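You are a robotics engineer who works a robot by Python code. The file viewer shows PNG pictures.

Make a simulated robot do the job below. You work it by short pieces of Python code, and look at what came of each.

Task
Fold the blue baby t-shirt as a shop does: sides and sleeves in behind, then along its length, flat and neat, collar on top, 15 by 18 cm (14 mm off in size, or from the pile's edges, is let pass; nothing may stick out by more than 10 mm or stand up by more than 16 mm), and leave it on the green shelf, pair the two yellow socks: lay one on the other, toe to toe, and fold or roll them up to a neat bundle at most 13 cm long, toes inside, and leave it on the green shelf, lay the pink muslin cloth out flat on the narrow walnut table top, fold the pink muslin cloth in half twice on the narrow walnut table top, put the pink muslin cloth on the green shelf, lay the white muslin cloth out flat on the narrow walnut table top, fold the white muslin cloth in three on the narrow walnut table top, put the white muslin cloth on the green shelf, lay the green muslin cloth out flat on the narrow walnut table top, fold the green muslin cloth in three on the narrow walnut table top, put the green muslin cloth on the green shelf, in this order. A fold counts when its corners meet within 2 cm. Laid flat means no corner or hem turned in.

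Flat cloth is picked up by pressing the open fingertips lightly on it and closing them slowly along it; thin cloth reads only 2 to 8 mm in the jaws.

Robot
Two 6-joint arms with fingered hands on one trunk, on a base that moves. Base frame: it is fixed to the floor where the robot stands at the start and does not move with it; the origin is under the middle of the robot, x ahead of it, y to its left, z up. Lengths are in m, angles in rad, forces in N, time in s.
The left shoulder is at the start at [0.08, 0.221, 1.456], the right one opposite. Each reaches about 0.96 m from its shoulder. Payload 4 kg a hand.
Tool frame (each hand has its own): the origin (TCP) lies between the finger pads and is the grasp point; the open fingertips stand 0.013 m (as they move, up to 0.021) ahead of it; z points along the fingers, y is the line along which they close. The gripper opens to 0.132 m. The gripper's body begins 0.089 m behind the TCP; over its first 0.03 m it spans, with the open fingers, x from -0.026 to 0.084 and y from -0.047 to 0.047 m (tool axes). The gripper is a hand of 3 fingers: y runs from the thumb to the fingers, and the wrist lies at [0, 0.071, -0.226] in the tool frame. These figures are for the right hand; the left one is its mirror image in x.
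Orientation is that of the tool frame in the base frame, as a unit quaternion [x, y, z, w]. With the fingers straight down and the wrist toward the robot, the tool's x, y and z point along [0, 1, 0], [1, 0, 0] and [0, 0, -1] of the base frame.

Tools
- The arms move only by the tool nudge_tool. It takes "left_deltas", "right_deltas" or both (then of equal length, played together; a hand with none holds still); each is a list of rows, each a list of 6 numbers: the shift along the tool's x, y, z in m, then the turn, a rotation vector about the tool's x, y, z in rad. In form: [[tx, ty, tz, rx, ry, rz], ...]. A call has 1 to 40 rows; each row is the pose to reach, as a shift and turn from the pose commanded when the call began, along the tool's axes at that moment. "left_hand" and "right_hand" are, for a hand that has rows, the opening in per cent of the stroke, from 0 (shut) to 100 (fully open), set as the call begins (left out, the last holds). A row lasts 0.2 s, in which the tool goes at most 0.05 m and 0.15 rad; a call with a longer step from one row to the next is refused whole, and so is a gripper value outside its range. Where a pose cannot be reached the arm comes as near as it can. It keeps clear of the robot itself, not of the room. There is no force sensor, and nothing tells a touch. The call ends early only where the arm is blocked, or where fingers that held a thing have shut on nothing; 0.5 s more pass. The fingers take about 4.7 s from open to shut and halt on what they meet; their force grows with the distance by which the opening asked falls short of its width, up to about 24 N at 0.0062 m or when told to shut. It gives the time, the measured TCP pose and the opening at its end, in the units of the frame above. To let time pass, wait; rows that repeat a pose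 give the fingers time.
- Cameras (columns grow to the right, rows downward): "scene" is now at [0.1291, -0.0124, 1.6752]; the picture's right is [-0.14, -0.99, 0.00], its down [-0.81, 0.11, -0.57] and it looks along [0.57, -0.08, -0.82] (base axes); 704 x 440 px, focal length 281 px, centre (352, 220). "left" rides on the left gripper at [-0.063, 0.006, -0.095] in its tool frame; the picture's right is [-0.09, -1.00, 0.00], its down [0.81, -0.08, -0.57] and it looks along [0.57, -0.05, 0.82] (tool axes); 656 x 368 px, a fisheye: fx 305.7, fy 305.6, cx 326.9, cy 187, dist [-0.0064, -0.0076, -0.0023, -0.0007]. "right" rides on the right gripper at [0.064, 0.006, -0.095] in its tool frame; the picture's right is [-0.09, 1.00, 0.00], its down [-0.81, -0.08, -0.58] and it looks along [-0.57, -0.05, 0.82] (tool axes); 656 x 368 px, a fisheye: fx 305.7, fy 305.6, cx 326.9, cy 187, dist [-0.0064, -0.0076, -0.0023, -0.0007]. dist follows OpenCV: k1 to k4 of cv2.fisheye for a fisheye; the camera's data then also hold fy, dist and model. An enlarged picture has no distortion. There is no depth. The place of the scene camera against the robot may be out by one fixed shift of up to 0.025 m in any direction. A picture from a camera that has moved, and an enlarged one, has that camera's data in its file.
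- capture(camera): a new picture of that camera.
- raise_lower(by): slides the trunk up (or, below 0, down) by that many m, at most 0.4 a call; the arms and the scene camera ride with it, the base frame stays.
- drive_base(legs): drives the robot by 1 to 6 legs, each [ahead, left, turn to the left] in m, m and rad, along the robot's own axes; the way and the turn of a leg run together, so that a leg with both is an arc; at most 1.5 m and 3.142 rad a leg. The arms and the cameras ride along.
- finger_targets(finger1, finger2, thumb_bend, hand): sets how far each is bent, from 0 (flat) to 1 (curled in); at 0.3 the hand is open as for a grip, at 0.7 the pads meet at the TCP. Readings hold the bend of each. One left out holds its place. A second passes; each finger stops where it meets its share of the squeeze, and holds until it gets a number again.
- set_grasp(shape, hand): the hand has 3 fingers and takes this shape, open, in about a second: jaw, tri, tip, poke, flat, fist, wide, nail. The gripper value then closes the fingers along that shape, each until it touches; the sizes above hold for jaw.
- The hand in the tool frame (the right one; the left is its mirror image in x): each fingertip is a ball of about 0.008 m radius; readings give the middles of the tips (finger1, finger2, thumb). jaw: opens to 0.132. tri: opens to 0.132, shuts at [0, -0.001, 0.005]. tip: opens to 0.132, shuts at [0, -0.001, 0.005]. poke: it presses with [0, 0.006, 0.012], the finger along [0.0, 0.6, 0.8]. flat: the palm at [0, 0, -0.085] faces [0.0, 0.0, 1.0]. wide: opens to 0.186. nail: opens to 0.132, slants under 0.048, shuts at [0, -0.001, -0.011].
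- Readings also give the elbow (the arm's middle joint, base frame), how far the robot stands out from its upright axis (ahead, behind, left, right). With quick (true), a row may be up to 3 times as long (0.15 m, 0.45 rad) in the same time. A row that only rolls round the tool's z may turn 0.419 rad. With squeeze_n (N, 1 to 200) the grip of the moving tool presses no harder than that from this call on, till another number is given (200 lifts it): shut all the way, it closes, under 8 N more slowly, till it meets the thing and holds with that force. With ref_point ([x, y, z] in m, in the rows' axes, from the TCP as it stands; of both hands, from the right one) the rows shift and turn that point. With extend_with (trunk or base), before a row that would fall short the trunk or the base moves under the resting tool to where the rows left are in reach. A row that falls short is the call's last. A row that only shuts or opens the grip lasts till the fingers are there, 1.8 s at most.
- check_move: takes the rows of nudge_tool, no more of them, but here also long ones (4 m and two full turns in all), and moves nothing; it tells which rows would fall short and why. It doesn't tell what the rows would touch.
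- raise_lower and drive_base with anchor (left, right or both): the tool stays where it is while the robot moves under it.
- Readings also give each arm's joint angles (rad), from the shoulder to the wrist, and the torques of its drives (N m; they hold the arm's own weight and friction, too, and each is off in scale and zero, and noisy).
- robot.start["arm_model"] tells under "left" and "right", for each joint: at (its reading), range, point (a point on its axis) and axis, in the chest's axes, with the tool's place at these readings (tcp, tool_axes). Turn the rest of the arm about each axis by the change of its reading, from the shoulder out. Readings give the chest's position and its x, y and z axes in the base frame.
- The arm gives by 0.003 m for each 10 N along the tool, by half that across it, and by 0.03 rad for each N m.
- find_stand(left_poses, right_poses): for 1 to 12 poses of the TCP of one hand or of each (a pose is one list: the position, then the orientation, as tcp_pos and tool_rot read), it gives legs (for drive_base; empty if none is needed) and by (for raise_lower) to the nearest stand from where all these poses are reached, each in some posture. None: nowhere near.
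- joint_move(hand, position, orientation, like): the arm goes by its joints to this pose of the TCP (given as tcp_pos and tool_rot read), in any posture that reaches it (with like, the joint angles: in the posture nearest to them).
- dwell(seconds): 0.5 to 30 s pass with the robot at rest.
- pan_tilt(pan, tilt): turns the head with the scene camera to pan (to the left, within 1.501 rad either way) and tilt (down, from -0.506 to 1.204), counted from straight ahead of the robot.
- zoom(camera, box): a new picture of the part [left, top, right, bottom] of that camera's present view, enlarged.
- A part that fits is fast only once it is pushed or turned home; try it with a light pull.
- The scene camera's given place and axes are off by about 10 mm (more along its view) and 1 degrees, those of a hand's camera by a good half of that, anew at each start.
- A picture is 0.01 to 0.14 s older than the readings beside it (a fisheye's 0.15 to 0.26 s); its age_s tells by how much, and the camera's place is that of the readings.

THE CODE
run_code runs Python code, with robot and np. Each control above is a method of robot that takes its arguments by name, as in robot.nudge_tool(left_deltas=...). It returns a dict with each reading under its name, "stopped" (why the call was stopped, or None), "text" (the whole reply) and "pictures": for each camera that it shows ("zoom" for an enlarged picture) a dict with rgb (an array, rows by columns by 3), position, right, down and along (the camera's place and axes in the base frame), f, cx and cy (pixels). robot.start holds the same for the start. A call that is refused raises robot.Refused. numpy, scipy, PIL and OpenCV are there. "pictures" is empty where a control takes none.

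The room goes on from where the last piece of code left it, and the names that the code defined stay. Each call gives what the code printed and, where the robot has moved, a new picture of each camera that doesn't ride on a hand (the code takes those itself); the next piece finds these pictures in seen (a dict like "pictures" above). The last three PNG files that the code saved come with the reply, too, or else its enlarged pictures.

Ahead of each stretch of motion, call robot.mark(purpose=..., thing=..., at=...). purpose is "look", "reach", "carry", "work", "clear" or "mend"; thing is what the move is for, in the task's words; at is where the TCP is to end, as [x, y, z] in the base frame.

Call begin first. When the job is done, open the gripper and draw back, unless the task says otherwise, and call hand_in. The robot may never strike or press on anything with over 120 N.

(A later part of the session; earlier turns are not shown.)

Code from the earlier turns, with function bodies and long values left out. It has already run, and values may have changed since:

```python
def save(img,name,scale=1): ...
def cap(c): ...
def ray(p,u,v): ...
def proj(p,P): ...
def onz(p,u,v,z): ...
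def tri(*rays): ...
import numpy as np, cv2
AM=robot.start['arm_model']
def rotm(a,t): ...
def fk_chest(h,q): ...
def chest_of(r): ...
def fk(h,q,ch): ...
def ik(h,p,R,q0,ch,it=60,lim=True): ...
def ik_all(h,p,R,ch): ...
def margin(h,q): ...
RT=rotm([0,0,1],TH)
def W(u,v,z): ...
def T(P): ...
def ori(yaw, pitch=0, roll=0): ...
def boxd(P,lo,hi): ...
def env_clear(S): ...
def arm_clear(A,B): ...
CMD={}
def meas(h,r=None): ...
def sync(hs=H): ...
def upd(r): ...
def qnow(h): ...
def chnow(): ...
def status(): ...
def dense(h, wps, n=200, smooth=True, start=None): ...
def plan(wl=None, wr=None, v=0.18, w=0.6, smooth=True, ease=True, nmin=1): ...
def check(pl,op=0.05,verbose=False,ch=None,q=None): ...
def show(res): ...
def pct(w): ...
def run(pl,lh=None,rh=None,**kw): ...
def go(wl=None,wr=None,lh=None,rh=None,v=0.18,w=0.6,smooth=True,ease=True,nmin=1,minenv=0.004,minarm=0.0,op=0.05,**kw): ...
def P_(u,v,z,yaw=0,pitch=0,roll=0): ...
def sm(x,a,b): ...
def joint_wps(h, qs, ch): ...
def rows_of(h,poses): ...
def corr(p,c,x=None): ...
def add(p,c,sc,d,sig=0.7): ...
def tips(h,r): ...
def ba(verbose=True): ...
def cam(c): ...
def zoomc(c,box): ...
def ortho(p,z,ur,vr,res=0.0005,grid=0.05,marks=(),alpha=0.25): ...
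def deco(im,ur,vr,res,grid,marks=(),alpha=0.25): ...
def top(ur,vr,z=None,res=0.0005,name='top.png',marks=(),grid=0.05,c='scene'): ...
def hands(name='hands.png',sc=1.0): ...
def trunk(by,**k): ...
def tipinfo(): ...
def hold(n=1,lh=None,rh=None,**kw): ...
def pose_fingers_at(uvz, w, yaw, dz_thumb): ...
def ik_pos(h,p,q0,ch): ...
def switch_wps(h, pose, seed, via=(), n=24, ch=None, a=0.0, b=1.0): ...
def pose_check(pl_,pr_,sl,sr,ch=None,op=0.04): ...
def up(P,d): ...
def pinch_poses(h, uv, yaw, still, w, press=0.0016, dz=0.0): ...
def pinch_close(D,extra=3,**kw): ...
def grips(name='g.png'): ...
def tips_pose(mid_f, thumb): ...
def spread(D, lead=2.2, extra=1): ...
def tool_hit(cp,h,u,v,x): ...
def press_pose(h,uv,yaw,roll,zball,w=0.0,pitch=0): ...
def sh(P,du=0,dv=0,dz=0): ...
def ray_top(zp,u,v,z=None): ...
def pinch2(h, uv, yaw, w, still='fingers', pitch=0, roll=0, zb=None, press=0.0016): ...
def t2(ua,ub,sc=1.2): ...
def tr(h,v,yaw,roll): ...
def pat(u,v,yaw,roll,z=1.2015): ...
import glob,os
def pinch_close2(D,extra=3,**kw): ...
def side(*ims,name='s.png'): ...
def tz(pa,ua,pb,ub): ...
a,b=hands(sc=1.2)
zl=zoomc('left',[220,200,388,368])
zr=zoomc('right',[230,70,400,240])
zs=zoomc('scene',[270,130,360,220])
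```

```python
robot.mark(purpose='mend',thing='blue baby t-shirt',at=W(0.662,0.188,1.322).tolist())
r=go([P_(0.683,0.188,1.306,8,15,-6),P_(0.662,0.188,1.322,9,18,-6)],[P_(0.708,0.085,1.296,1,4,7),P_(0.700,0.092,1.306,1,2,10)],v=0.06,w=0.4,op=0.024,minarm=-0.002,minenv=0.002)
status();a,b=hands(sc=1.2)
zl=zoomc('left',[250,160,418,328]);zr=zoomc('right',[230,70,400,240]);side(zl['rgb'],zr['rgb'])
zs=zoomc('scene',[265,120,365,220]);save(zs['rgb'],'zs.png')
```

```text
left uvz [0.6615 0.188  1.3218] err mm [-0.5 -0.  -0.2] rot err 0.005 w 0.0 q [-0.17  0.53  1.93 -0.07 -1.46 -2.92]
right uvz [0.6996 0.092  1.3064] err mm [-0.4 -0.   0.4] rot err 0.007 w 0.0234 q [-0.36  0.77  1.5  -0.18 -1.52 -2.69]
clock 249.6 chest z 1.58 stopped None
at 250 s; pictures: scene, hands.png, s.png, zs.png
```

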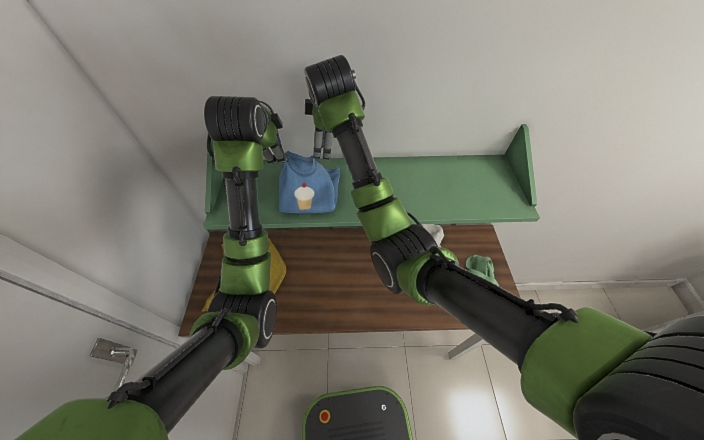

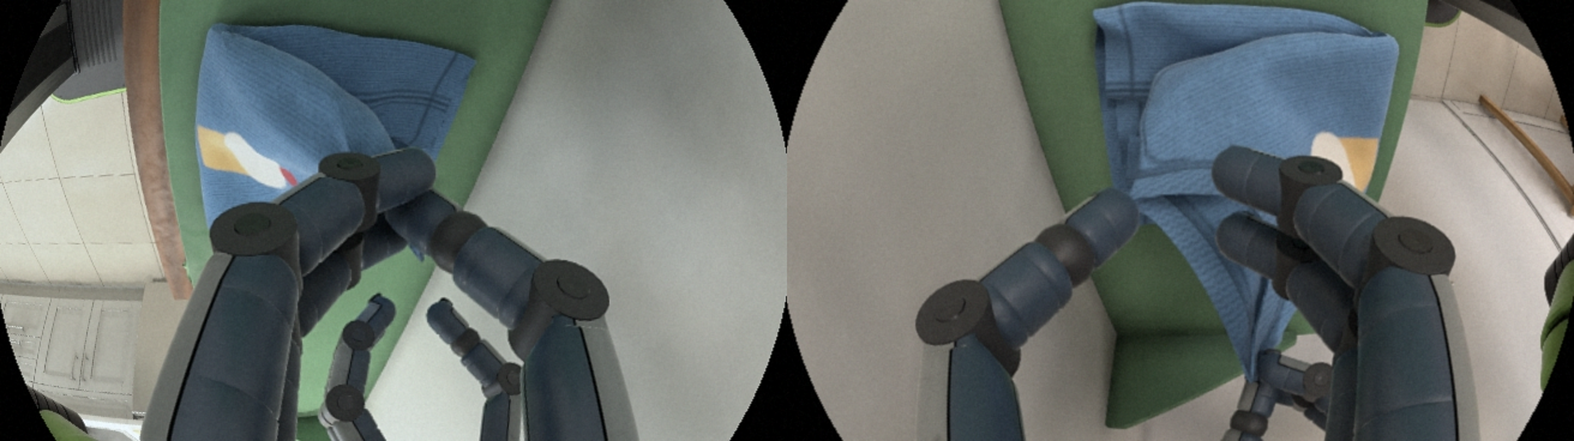

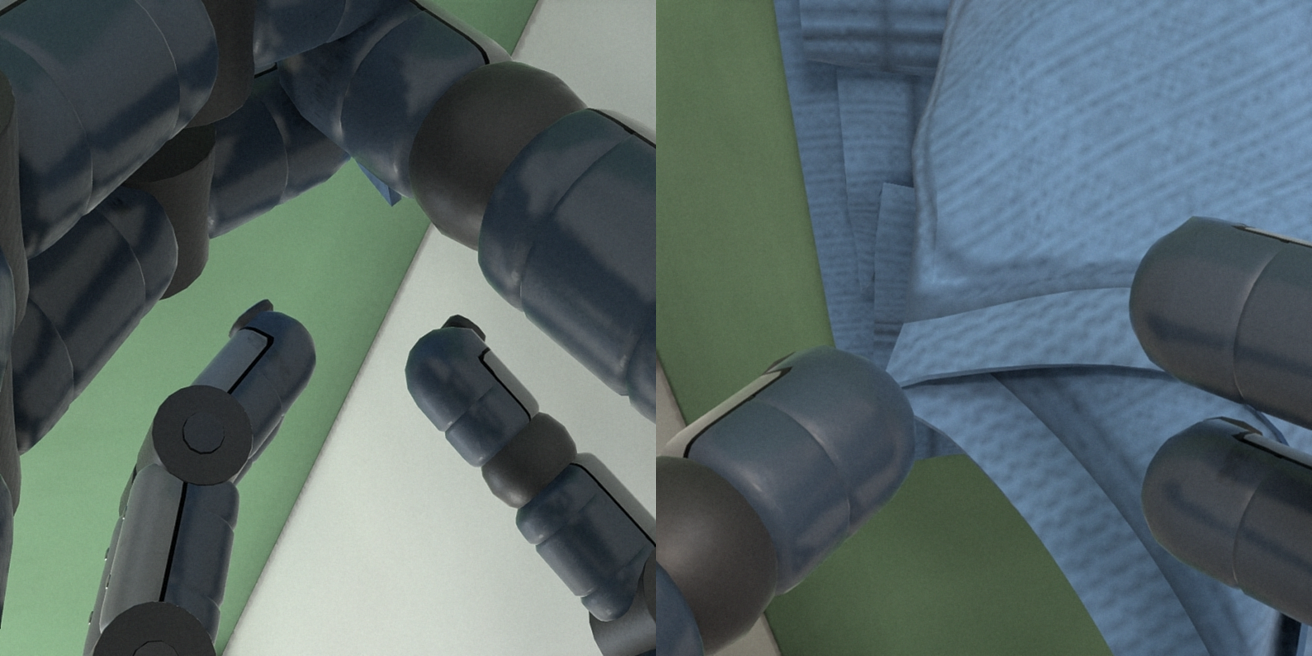

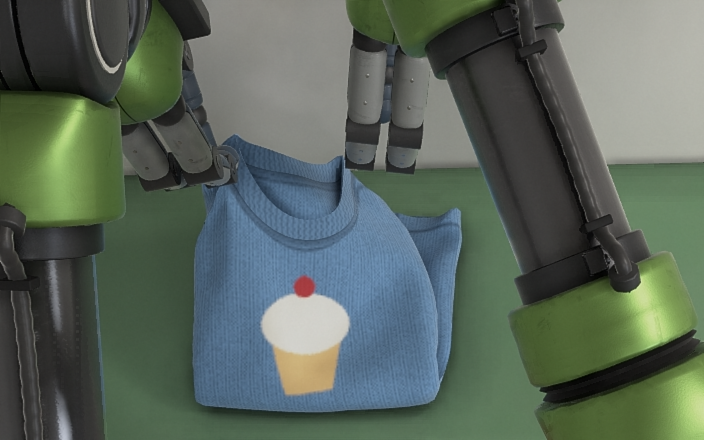

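```python
for nm,ua,ub in (('tip',(345,155),(232,385)),('seam',(355,175),(248,324)),('sh',(378,196),(262,190)),('corner',(400,218),(285,40))):
    o=tz(zs,ua,zr,ub);print(nm,T(o[0]),np.round(o[1][0],4))
zr2=zoomc('right',[240,0,520,280]);save(zr2['rgb'],'zr.png')
print('hem L',T(onz(a,475/1.2,60/1.2,1.19)),'hem R',T(onz(b,(1096-787)/1.2,10/1.2,1.196)))
```

```text
tip [0.723  0.1181 1.2673] 0.0001
seam [0.7206 0.1146 1.2549] 0.0021
sh [0.7184 0.1019 1.2383] 0.0022
corner [0.7152 0.0882 1.22  ] 0.0009
hem L [0.7498 0.2079 1.19  ] hem R [0.7413 0.0501 1.196 ]
at 250 s; pictures: zr.png
```

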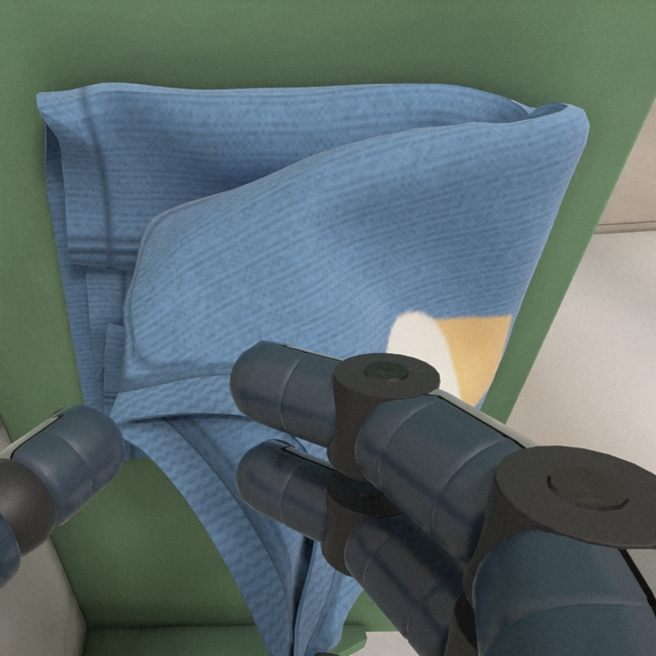

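```python
def curve3(pa,ca,pb,cb,n=200):
    cb=np.array(cb,float);s=np.r_[0,np.cumsum(np.linalg.norm(np.diff(cb,axis=0),axis=1))];ss=np.linspace(0,s[-1],n)
    B=np.c_[np.interp(ss,s,cb[:,0]),np.interp(ss,s,cb[:,1])];out=[]
    for ua in ca:
        res=[tz(pa,ua,pb,ub) for ub in B];k=int(np.argmin([r[1][0] for r in res]))
        out.append(T(res[k][0]));print(ua,np.round(B[k]),np.round(out[-1],4),round(res[k][1][0],4))
    return np.array(out)
zs2=zoomc('scene',[295,135,335,175]);save(zs2['rgb'],'zs.png')
c1=curve3(zs,[(344,165),(343,180),(341,195),(333,208),(318,216)],zr,[(245,385),(300,373),(380,368),(450,367),(510,376),(590,410),(630,445)])
c2=curve3(zs,[(356,180),(357,195),(352,215),(340,228)],zr,[(248,324),(300,312),(380,297),(470,287),(560,295)])
c3=curve3(zs,[(410,232),(425,265),(433,300),(436,350),(438,385)],zr2,[(160,213),(240,185),(320,155),(400,130),(480,122),(530,120),(560,105)])
```

```text
(344, 165) [281. 377.] [0.7161 0.1186 1.2654] 0.0
(343, 180) [364. 369.] [0.7042 0.1187 1.2641] 0.0
(341, 195) [454. 368.] [0.6912 0.1193 1.264 ] 0.0
(333, 208) [503. 375.] [0.6841 0.1242 1.2602] 0.0
(318, 216) [436. 367.] [0.6943 0.1363 1.2435] 0.0
(356, 180) [322. 308.] [0.7098 0.1116 1.2587] 0.0
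(357, 195) [408. 294.] [0.6974 0.1104 1.2578] 0.0
(352, 215) [502. 290.] [0.684  0.1133 1.254 ] 0.0
(340, 228) [486. 288.] [0.6858 0.1223 1.2412] 0.0
(410, 232) [160. 213.] [0.7079 0.0805 1.2134] 0.0007
(425, 265) [263. 176.] [0.6766 0.0707 1.2159] 0.0
(433, 300) [352. 145.] [0.6512 0.0655 1.2111] 0.0
(436, 350) [484. 122.] [0.6142 0.0633 1.2069] 0.0
(438, 385) [558. 106.] [0.5918 0.0622 1.2007] 0.0001
at 250 s; pictures: zs.png
```

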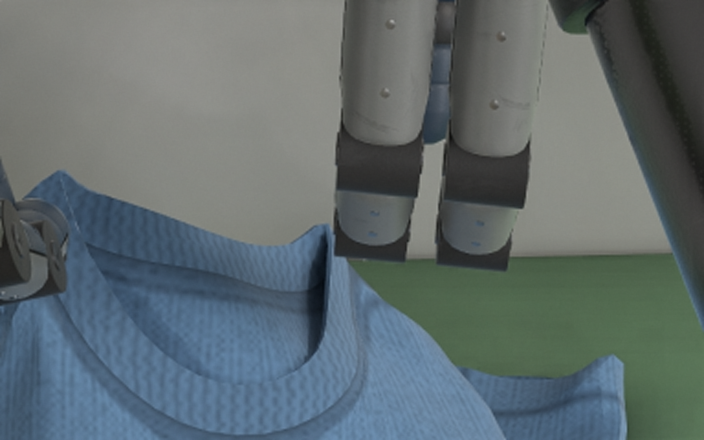

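```python
def Rt(y,z):
    # tool frame from y (thumb->fingers) and z (along fingers), both in table axes
    y=np.array(y,float);y/=np.linalg.norm(y);z=np.array(z,float);z=z-(z@y)*y;z/=np.linalg.norm(z)
    return RT@np.array([np.cross(y,z),y,z]).T
n_=np.array([0,-np.sin(np.radians(48)),np.cos(np.radians(48))]);eu=np.array([1.,0,0])
pp=np.radians(18);y_=-eu*np.cos(pp)+n_*np.sin(pp)
Rg=Rt(y_,-n_)
E_=np.array([0.719,0.106,1.248])
w0=0.05
th0=E_+0.017*eu-0.016*n_
def from_thumb(th,R,w):return (W(*th)-R@np.array([0,-w/2-0.009 if w>0 else -0.0065,0.004]),R)
A4=from_thumb(th0,Rg,w0);pre=from_thumb(th0+0.035*n_+0.003*eu,Rg,w0)
print(T(A4[0]),T(pre[0]))
pose_check(CMD['left'],A4,qnow('left'),qnow('right'),op=w0)
pose_check(CMD['left'],pre,qnow('left'),qnow('right'),op=w0)
pl=plan(None,[pre,A4],v=0.08,w=0.6);show(check(pl,w0))
```

```text
[0.7049 0.1073 1.2469] [0.7079 0.0812 1.2703]
[-0.17  0.53  1.92 -0.07 -1.45 -2.91] 0.0 [-0.12  0.75  1.15  0.66 -1.27 -2.73] 0.0 (0.087, 'thumb', 'wall') (0.009, 'palm', 'wall') (0.084, 'fing', 'fing')
[-0.17  0.53  1.92 -0.07 -1.45 -2.91] 0.0 [-0.08  0.76  1.2   0.67 -1.34 -2.72] 0.0 (0.087, 'thumb', 'wall') (0.006, 'palm', 'wall') (0.098, 'fing', 'fing')
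{'ik': 0, 'mar': (0.27, 'right', 9, [-0.12, 0.75, 1.16, 0.66, -1.28, -2.73]), 'env': (0.006, 'palm', 'wall', 'right', 7), 'arm': (0.062, 'fing', 'fing', 0), 'jump': 0.13, 'N': 11} {'left': [-0.17, 0.53, 1.93, -0.07, -1.46, -2.92], 'right': [-0.12, 0.75, 1.15, 0.66, -1.27, -2.73]}
at 250 s; pictures: none, as the robot has not moved
```

```python
robot.mark(purpose='mend',thing='blue baby t-shirt',at=A4[0].tolist())
r=run(pl,None,w0)
status();a,b=hands(sc=1.2)
zr=zoomc('right',[200,50,440,290]);zs=zoomc('scene',[280,130,360,200]);side(zr['rgb'],zs['rgb'])
```

```text
left uvz [0.661  0.1874 1.3224] err mm [-1.  -0.6  0.4] rot err 0.005 w 0.0 q [-0.17  0.52  1.94 -0.07 -1.46 -2.92]
right uvz [0.7041 0.1067 1.2477] err mm [-0.8 -0.6  0.8] rot err 0.004 w 0.0506 q [-0.12  0.73  1.19  0.66 -1.28 -2.72]
clock 252.8 chest z 1.58 stopped None
at 253 s; pictures: scene, hands.png, s.png
```

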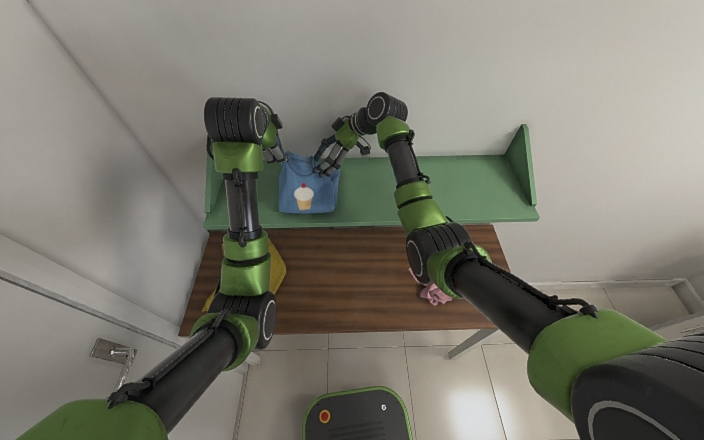

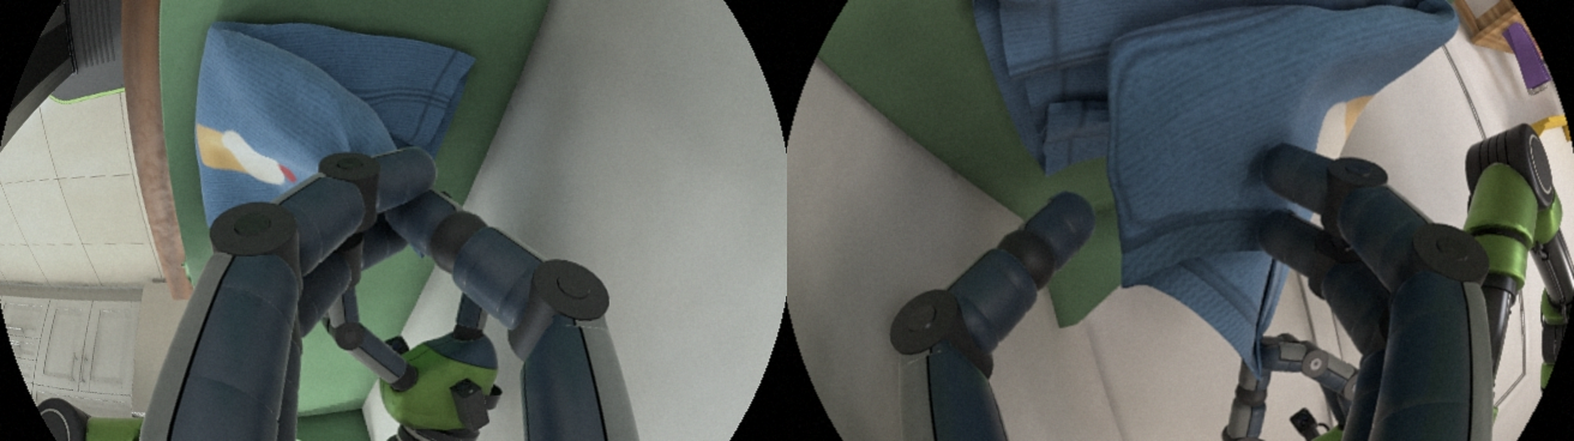

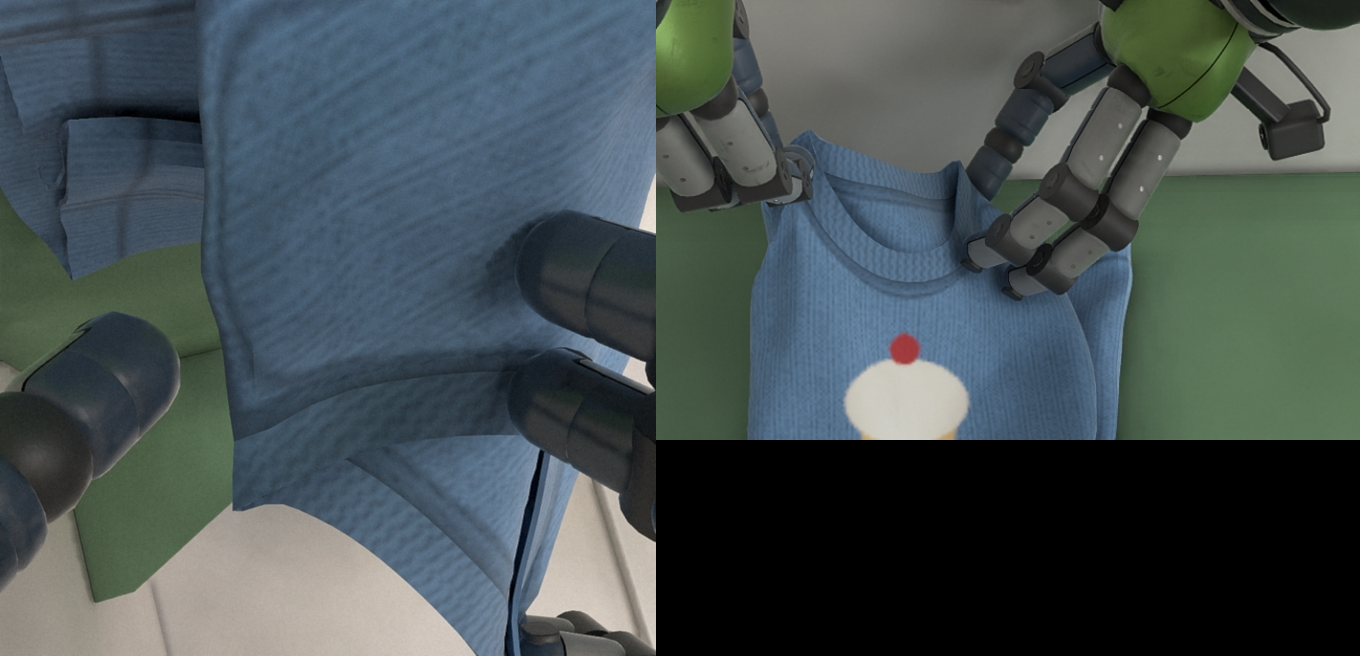

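```python
rows=[]
for i in range(12):
    w=max(0,w0-0.0056*(i+2.2));s=min(1,(w0-w)/0.029)
    th=th0+s*0.029*y_+np.clip((w0-w-0.022)/0.028,0,1)*0.004*n_
    rows.append((W(*th)-Rg@np.array([0,-w/2-(0.009 if w>0 else 0.0075),0.004]),Rg))
pl={'right':rows};show(check(pl,0.03))
robot.mark(purpose='mend',thing='blue baby t-shirt',at=rows[-1][0].tolist())
r=run(pl,None,0)
status();a,b=hands(sc=1.2)
zr=zoomc('right',[200,50,440,290]);zs=zoomc('scene',[280,130,360,200]);side(zr['rgb'],zs['rgb'])
```

```text
{'ik': 0, 'mar': (0.28, 'right', 7, [-0.12, 0.74, 1.18, 0.66, -1.29, -2.72]), 'env': (0.011, 'palm', 'wall', 'right', 7), 'arm': (0.083, 'fing', 'fing', 2), 'jump': 0.02, 'N': 12} {'left': [-0.17, 0.52, 1.94, -0.07, -1.46, -2.92], 'right': [-0.12, 0.74, 1.18, 0.66, -1.29, -2.72]}
left uvz [0.661  0.1877 1.3223] err mm [-1.  -0.3  0.3] rot err 0.005 w 0.0 q [-0.17  0.52  1.94 -0.07 -1.46 -2.92]
right uvz [0.702  0.1032 1.2508] err mm [-0.5 -0.5  0.7] rot err 0.004 w 0.0 q [-0.12  0.73  1.21  0.66 -1.3  -2.71]
clock 255.8 chest z 1.58 stopped None
at 256 s; pictures: scene, hands.png, s.png
```

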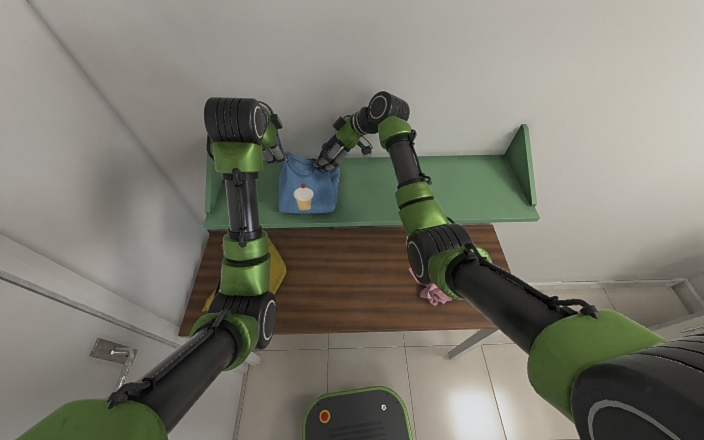

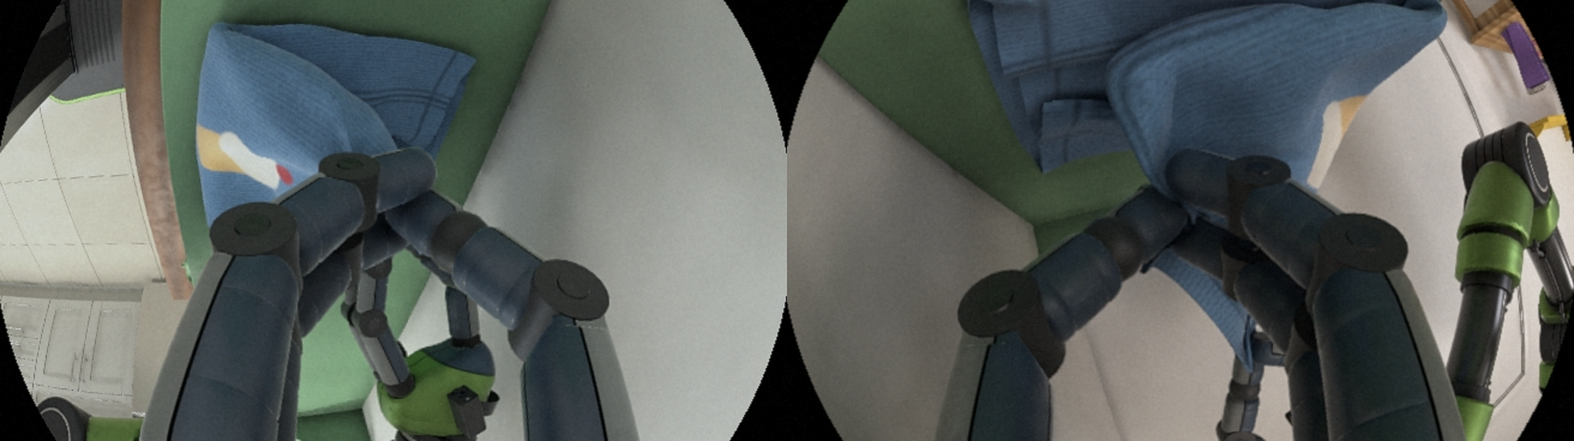

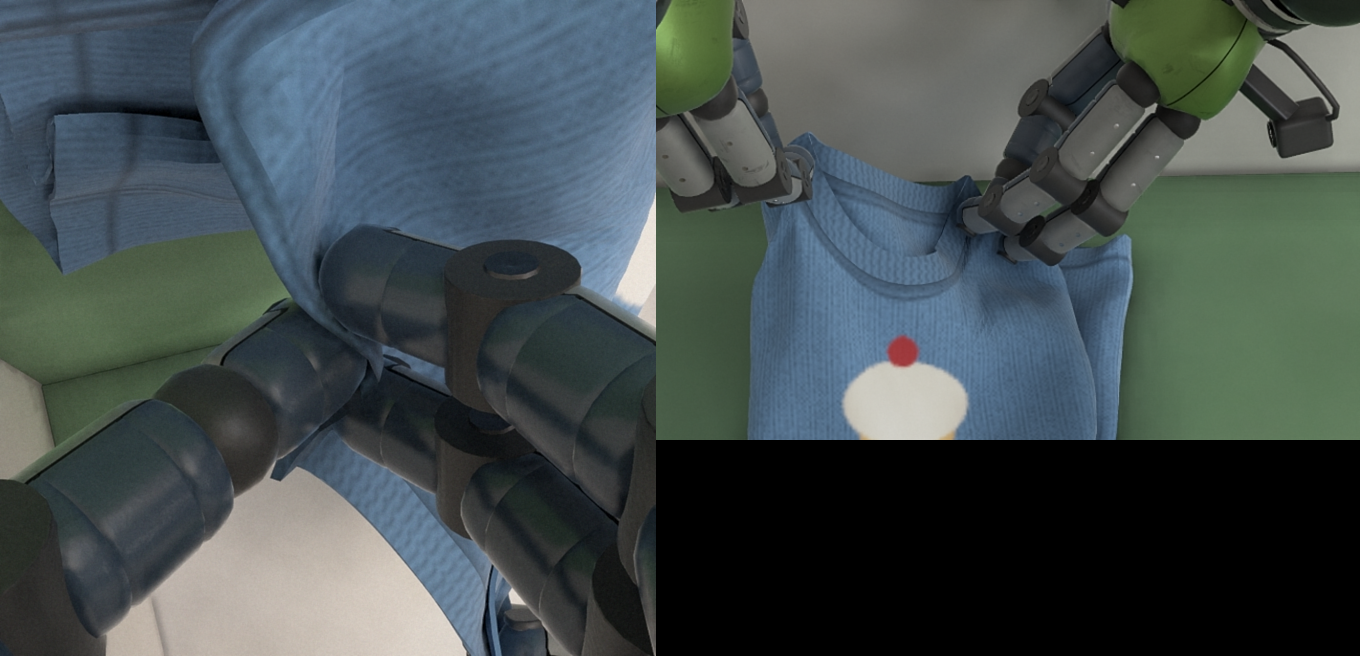

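```python
wl=[P_(0.648,0.188,1.333,9,18,-6),P_(0.612,0.188,1.364,10,18,-5),P_(0.568,0.187,1.405,10,20,-5)]
wr=[P_(0.668,0.086,1.303,1,-2,27),P_(0.614,0.076,1.360,1,14,9),P_(0.568,0.075,1.405,1,20,6)]
pl=plan(wl,wr,v=0.07,w=0.5);res=check(pl,0.0);show(res)
print(np.round([np.linalg.norm(l[0]-r_[0]) for l,r_ in zip(pl['left'],pl['right'])],3))
assert res['ik']<0.002 and res['arm'][0]>0 and res['env'][0]>0.003
robot.mark(purpose='mend',thing='blue baby t-shirt',at=wl[-1][0].tolist())
r=run(pl)
status();a,b=hands(sc=1.2)
zs=zoomc('scene',[240,100,380,230]);save(zs['rgb'],'zs.png')
```

```text
{'ik': 0, 'mar': (0.07, 'left', 14, [-0.2, 0.54, 2.24, -0.12, -1.75, -2.93]), 'env': (0.014, 'palm', 'wall', 'right', 0), 'arm': (0.037, 'wrist', 'wrist', 15), 'jump': 0.12, 'N': 17} {'left': [-0.2, 0.55, 2.28, -0.13, -1.79, -2.93], 'right': [-0.58, 0.6, 2.14, -0.51, -1.74, -2.82]}
[0.117 0.114 0.111 0.11  0.109 0.108 0.108 0.109 0.11  0.111 0.112 0.113 0.113 0.113 0.113 0.112 0.112]
left uvz [0.5672 0.1874 1.405 ] err mm [-0.8  0.4  0. ] rot err 0.004 w 0.0 q [-0.21  0.55  2.29 -0.13 -1.81 -2.93]
right uvz [0.5668 0.0751 1.405 ] err mm [-1.2  0.1  0. ] rot err 0.003 w 0.0 q [-0.58  0.6   2.15 -0.51 -1.75 -2.82]
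clock 260.0 chest z 1.58 stopped None
at 260 s; pictures: scene, hands.png, zs.png
```

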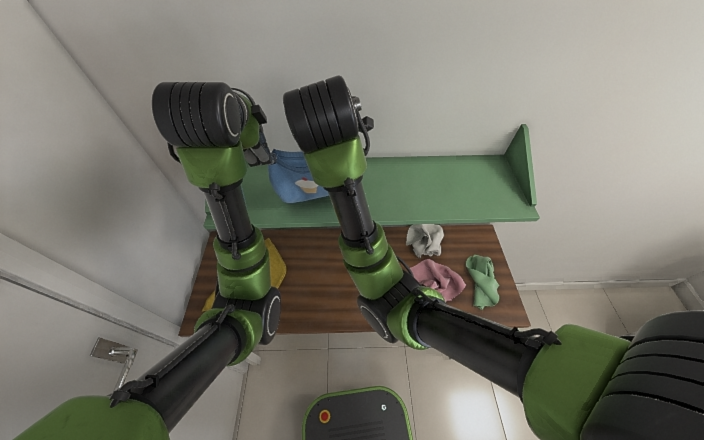

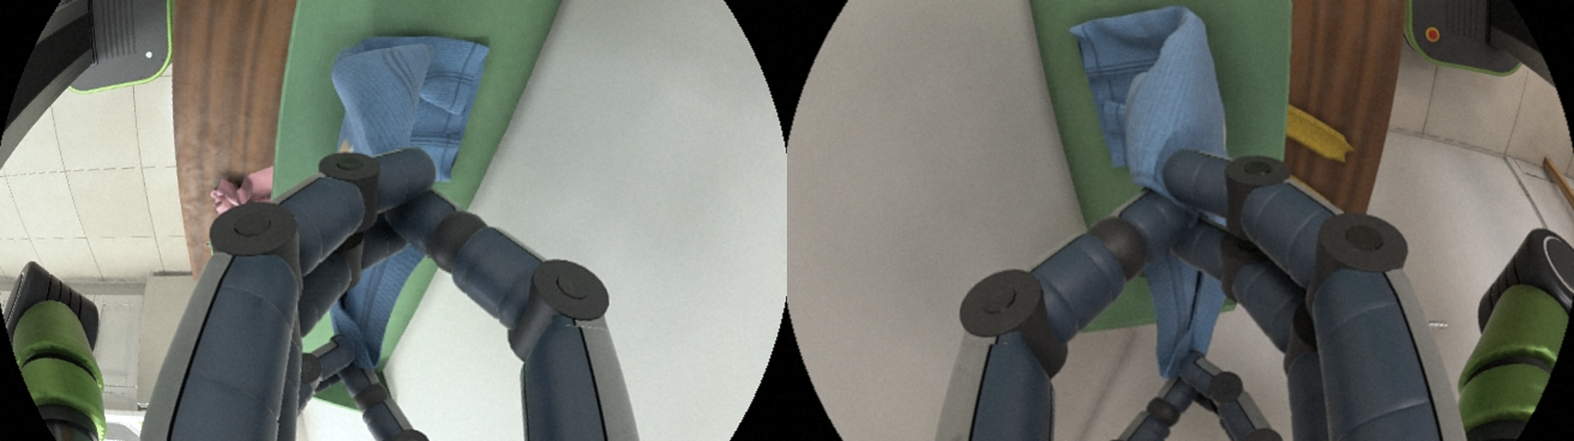

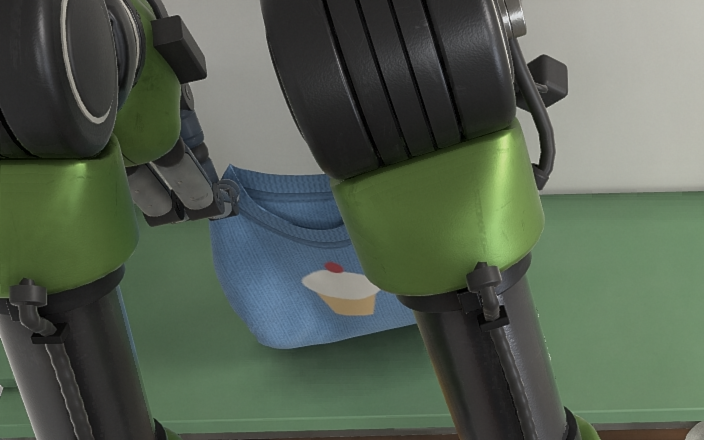

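```python
zl=zoomc('left',[260,10,430,180]);zr=zoomc('right',[220,0,390,170]);side(zl['rgb'],zr['rgb'])
print('hem L',T(onz(a,490/1.2,47/1.2,1.19)),'hem R',T(onz(b,(1071-787)/1.2,28/1.2,1.194)))
print('hem R from left',T(onz(a,449/1.2,181/1.2,1.192)),'hem L from right',T(onz(b,(1115-787)/1.2,168/1.2,1.19)))
```

```text
hem L [0.7289 0.2102 1.19  ] hem R [0.7453 0.0531 1.194 ]
hem R from left [0.743  0.0518 1.192 ] hem L from right [0.7275 0.2107 1.19  ]
at 260 s; pictures: s.png
```

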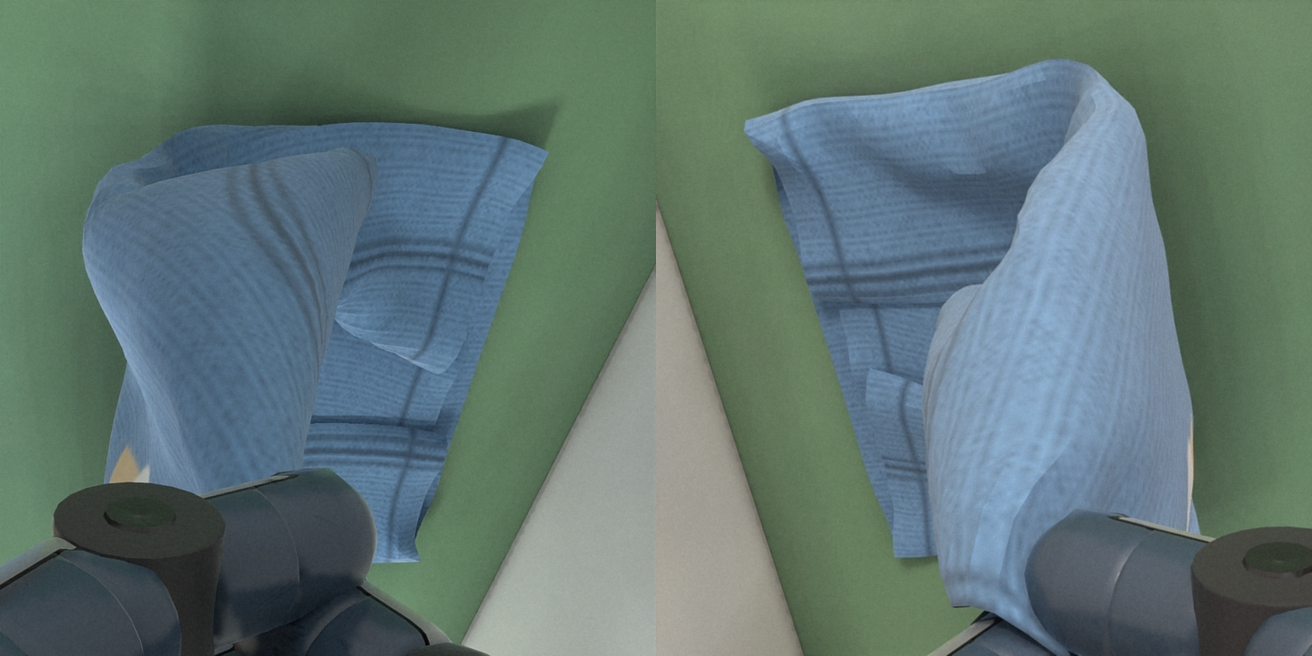

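```python
zl2=zoomc('left',[250,10,450,330]);zr2=zoomc('right',[220,0,420,330]);side(zl2['rgb'],zr2['rgb'])
print(zl2['rgb'].shape)
print(T(a['position']),T(b['position']))
for z in (1.22,1.25,1.28,1.31,1.34,1.37,1.39):
    P=onz(zl,372,160,z);print(z,T(P),proj(zr,P[None]),proj(zs,P[None]))
```

```text
(656, 656, 3)
[0.5181 0.2542 1.4834] [0.5336 0.0068 1.4809]
1.22 [0.6551 0.2011 1.22  ] [[379.547  603.9087]] [[263.8836 290.62  ]]
1.25 [0.6395 0.2071 1.25  ] [[392.2866 673.8785]] [[245.9585 280.0548]]
1.28 [0.6238 0.2132 1.28  ] [[406.8609 753.925 ]] [[226.3291 268.4851]]
1.31 [0.6082 0.2192 1.31  ] [[423.697 846.394]] [[204.7401 255.7604]]
1.34 [0.5926 0.2253 1.34  ] [[443.3656 954.4205]] [[180.8826 241.6986]]
1.37 [0.577  0.2313 1.37  ] [[ 466.6474 1082.2912]] [[154.3794 226.0774]]
1.39 [0.5666 0.2354 1.39  ] [[ 484.6996 1181.4394]] [[135.015  214.6638]]
at 260 s; pictures: s.png
```

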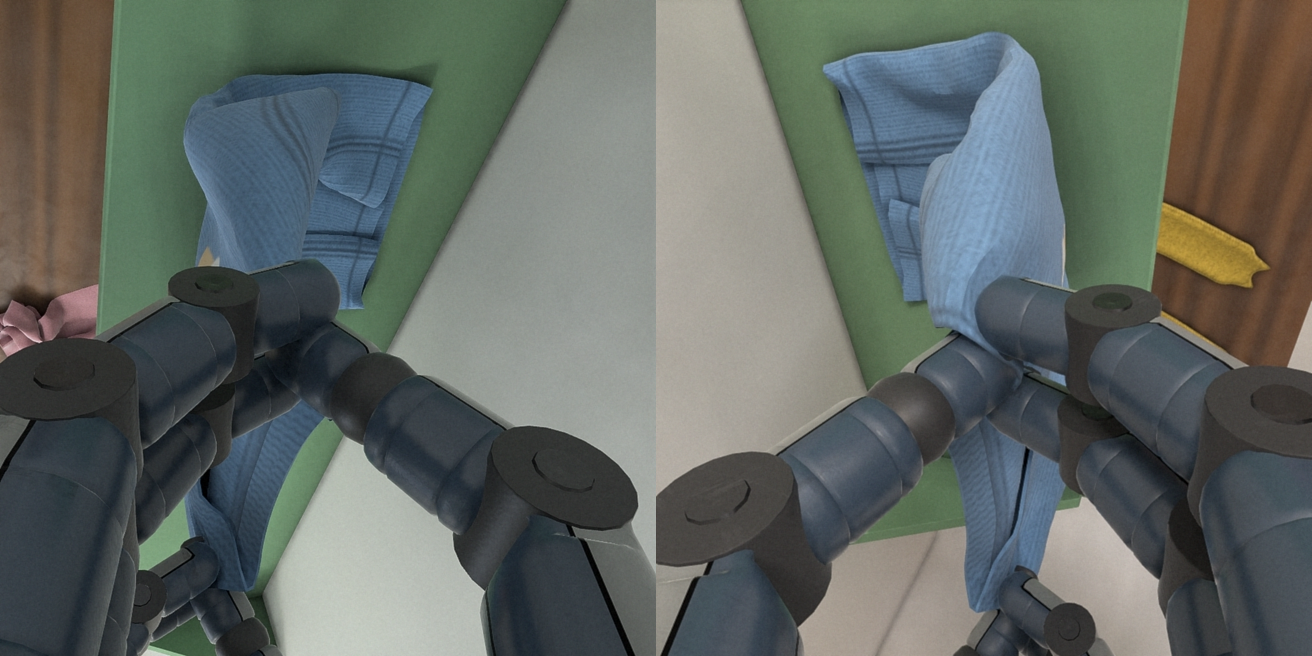

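```python
import time
fs=sorted(glob.glob('/workdir/**/*.png',recursive=True),key=os.path.getmtime)
print(len(fs))
for f in fs: print(f,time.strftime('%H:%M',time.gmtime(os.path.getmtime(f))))
```

```text
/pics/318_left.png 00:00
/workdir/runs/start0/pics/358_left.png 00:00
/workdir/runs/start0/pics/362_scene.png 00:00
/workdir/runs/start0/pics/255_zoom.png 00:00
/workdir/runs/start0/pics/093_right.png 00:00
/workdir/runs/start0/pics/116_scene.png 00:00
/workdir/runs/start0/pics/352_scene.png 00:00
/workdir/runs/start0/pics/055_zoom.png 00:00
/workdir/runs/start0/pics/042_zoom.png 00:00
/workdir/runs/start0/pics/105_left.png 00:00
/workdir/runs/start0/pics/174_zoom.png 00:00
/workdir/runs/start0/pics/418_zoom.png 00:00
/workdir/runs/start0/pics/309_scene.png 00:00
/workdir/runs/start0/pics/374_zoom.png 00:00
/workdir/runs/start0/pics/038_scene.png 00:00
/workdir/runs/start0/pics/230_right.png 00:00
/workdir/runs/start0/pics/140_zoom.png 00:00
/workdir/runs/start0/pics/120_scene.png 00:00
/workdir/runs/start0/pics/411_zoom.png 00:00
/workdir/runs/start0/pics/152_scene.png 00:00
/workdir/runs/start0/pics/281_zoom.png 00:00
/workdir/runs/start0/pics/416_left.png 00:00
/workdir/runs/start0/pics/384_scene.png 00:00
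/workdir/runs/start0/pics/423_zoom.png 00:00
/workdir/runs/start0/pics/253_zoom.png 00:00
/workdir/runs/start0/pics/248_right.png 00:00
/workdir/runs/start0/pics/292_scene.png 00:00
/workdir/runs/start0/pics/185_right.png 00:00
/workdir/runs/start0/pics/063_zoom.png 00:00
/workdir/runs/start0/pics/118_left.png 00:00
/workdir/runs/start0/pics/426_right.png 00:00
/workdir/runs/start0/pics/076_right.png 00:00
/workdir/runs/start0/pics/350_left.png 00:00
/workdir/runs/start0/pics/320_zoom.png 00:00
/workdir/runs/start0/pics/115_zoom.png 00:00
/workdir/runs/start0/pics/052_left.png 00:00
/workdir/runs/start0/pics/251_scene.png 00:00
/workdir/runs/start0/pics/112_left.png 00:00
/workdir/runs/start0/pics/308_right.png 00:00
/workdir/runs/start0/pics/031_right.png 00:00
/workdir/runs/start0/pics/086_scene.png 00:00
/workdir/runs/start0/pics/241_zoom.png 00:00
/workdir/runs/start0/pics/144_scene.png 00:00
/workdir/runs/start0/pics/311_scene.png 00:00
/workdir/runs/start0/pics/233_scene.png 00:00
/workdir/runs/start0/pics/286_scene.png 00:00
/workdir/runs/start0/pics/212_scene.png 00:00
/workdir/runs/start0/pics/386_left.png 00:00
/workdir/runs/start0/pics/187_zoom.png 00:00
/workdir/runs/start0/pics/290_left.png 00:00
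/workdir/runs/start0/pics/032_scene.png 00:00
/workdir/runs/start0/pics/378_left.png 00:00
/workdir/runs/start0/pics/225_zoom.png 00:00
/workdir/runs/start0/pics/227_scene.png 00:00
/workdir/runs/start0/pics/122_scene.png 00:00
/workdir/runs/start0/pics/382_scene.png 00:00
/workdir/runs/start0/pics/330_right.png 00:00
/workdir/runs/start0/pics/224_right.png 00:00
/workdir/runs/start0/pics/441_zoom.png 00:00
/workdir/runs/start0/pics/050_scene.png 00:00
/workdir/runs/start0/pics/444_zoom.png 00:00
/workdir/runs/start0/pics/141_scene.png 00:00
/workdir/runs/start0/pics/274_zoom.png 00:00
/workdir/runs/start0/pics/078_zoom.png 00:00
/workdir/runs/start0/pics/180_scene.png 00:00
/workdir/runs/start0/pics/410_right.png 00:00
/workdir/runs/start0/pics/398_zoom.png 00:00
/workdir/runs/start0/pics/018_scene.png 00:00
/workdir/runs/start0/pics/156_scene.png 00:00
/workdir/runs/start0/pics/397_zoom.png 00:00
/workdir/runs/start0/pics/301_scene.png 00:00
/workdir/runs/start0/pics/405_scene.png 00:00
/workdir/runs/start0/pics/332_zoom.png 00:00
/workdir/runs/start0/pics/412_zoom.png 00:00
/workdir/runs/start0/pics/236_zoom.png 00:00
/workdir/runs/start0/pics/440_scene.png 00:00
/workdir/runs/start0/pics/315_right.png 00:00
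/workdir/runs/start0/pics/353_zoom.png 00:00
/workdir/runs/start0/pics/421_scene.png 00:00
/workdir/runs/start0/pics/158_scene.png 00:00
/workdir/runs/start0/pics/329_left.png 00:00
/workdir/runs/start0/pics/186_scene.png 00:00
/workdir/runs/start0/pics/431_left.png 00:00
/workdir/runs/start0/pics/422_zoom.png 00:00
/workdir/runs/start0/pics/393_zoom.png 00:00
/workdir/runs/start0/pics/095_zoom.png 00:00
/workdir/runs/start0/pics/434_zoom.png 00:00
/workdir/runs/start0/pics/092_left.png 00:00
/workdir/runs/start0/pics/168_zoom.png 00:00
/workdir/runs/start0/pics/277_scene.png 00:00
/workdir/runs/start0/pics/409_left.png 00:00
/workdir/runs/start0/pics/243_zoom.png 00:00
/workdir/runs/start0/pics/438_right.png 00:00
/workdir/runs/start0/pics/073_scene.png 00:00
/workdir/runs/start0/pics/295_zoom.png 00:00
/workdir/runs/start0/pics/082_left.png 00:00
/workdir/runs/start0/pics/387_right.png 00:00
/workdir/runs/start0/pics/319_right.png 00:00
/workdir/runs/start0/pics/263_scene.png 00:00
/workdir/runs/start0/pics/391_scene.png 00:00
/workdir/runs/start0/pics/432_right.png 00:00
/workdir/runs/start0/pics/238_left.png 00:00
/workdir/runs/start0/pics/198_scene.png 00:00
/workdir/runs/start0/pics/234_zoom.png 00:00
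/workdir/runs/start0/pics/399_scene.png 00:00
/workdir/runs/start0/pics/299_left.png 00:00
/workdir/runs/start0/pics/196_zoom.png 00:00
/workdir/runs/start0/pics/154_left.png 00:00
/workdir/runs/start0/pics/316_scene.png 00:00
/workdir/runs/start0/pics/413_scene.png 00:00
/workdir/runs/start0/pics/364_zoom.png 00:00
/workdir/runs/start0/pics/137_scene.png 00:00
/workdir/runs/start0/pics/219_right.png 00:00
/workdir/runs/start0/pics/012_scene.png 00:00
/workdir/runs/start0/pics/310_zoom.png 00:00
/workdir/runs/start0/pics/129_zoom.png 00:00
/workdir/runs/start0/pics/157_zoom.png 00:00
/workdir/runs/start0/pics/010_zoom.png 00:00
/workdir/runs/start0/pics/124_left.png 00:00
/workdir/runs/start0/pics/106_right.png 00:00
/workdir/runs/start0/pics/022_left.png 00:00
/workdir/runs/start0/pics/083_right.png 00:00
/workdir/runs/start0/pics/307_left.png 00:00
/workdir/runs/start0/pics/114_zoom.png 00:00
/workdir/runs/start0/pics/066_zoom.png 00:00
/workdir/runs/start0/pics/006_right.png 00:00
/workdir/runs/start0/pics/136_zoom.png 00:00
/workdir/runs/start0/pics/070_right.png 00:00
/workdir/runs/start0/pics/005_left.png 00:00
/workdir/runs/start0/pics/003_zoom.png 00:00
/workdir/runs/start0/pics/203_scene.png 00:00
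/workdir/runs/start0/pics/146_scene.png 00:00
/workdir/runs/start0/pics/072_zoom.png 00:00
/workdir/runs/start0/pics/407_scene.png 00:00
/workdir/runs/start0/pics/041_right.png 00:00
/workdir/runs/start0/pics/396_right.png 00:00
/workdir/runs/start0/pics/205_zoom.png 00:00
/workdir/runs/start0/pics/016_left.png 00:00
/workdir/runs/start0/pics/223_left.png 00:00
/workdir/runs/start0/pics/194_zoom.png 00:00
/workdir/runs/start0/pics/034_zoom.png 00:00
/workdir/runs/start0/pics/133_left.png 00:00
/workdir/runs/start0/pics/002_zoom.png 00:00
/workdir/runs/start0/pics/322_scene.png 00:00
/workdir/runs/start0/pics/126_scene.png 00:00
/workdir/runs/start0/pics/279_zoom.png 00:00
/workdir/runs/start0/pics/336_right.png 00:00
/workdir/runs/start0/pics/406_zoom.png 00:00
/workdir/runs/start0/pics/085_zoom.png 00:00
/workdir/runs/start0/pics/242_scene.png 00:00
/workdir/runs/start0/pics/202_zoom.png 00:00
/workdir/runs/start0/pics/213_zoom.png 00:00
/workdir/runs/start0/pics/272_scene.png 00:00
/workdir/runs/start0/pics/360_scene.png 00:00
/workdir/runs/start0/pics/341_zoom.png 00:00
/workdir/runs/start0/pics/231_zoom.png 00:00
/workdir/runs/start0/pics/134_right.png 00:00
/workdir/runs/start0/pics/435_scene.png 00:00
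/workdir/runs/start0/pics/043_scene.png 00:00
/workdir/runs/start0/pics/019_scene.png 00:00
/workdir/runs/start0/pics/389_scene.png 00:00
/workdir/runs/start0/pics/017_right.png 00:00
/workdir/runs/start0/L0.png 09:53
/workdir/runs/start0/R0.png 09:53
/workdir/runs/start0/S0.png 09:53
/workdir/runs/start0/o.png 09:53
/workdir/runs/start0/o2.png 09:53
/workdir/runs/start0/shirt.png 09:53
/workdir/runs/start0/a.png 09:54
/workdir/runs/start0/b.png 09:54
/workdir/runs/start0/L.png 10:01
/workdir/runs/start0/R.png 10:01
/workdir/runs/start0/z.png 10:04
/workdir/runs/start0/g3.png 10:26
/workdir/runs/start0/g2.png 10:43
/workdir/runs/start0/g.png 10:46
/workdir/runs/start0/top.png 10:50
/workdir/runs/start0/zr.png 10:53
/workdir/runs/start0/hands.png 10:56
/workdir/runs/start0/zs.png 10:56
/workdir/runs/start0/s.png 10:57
at 260 s; pictures: none, as the robot has not moved
```

```python
from PIL import Image
fs=sorted(glob.glob('pics/*_zoom.png'))
sel=[f for f in fs if 200<=int(os.path.basename(f)[:3])<=345]
ims=[]
for f in sel:
    im=np.array(Image.open(f).convert('RGB'))
    if im.shape[1]==704:
        im=cv2.resize(im,(352,220));cv2.putText(im,os.path.basename(f)[:3],(5,20),cv2.FONT_HERSHEY_SIMPLEX,0.7,(255,255,0),2);ims.append(im)
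print(len(ims))
while len(ims)%5:ims.append(np.zeros_like(ims[0]))
save(np.vstack([np.hstack(ims[i:i+5]) for i in range(0,len(ims),5)]),'old.png')
```

```text
18
at 260 s; pictures: old.png
```

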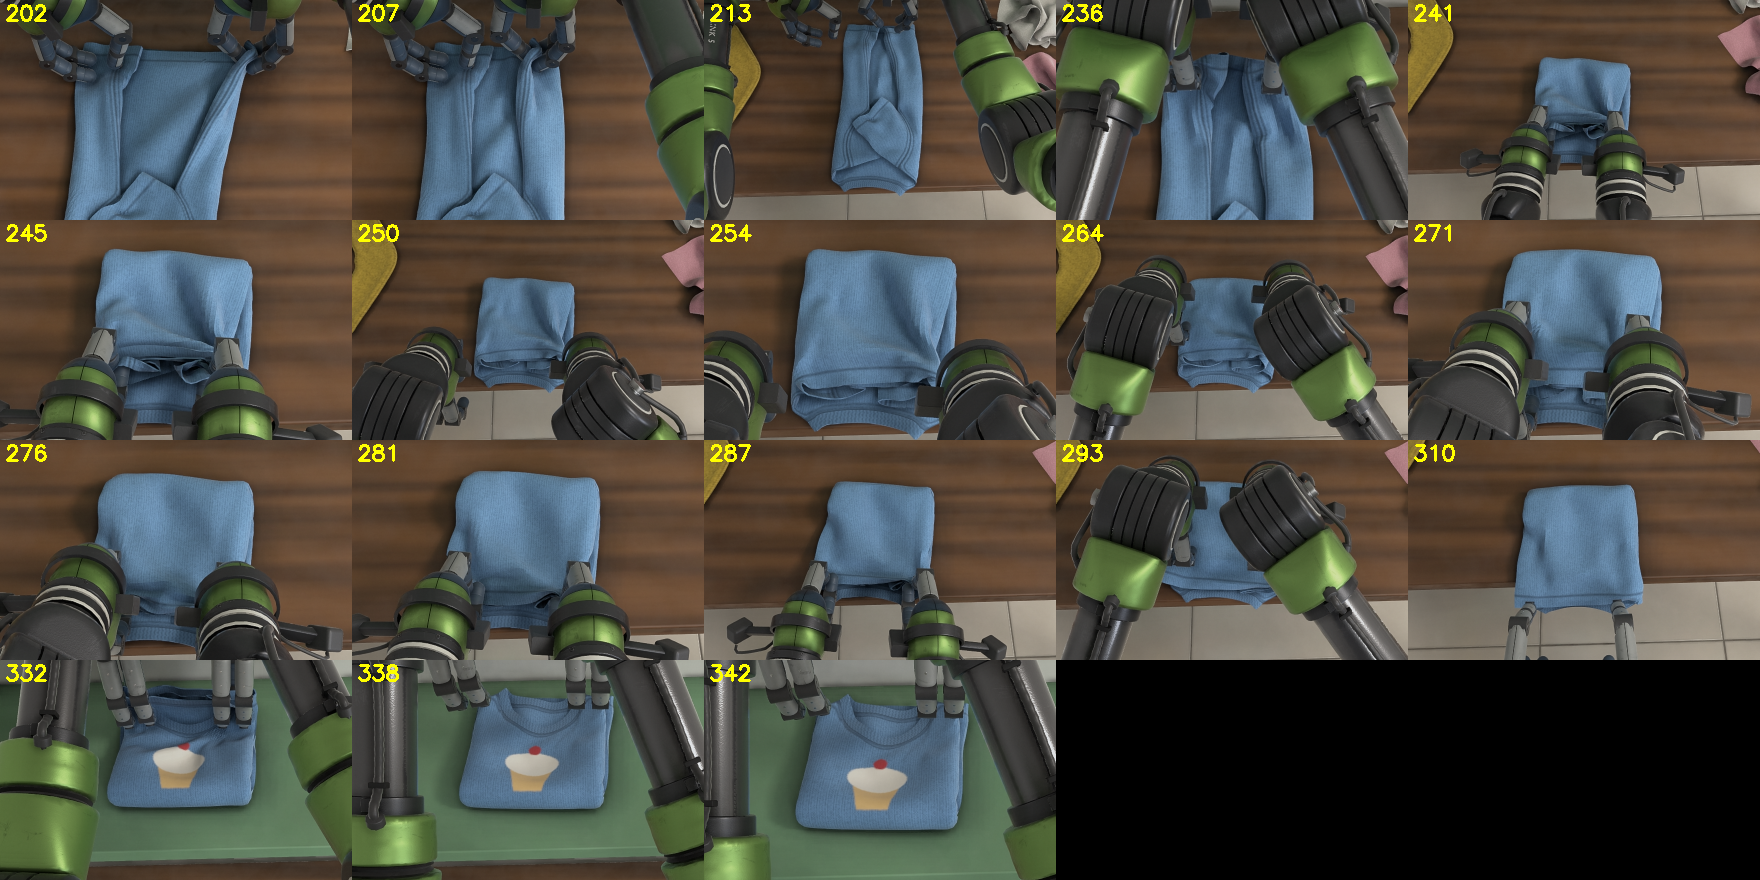

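```python
robot.mark(purpose='mend',thing='blue baby t-shirt',at=W(0.548,0.075,1.410).tolist())
r=go([P_(0.564,0.187,1.399,10,20,-5)],[P_(0.546,0.075,1.410,0,19,6)],v=0.04,w=0.4,op=0.0)
status();a,b=hands(sc=1.2)
zl=zoomc('left',[260,10,430,180]);zr=zoomc('right',[220,0,390,170]);side(zl['rgb'],zr['rgb'])
```

```text
left uvz [0.563  0.1872 1.3989] err mm [-1.   0.2 -0.1] rot err 0.006 w 0.0 q [-0.21  0.53  2.3  -0.13 -1.8  -2.93]
right uvz [0.5451 0.0753 1.41  ] err mm [-0.9  0.3  0. ] rot err 0.004 w 0.0 q [-0.61  0.6   2.2  -0.55 -1.81 -2.82]
clock 261.9 chest z 1.58 stopped None
at 263 s; pictures: scene, hands.png, s.png
```

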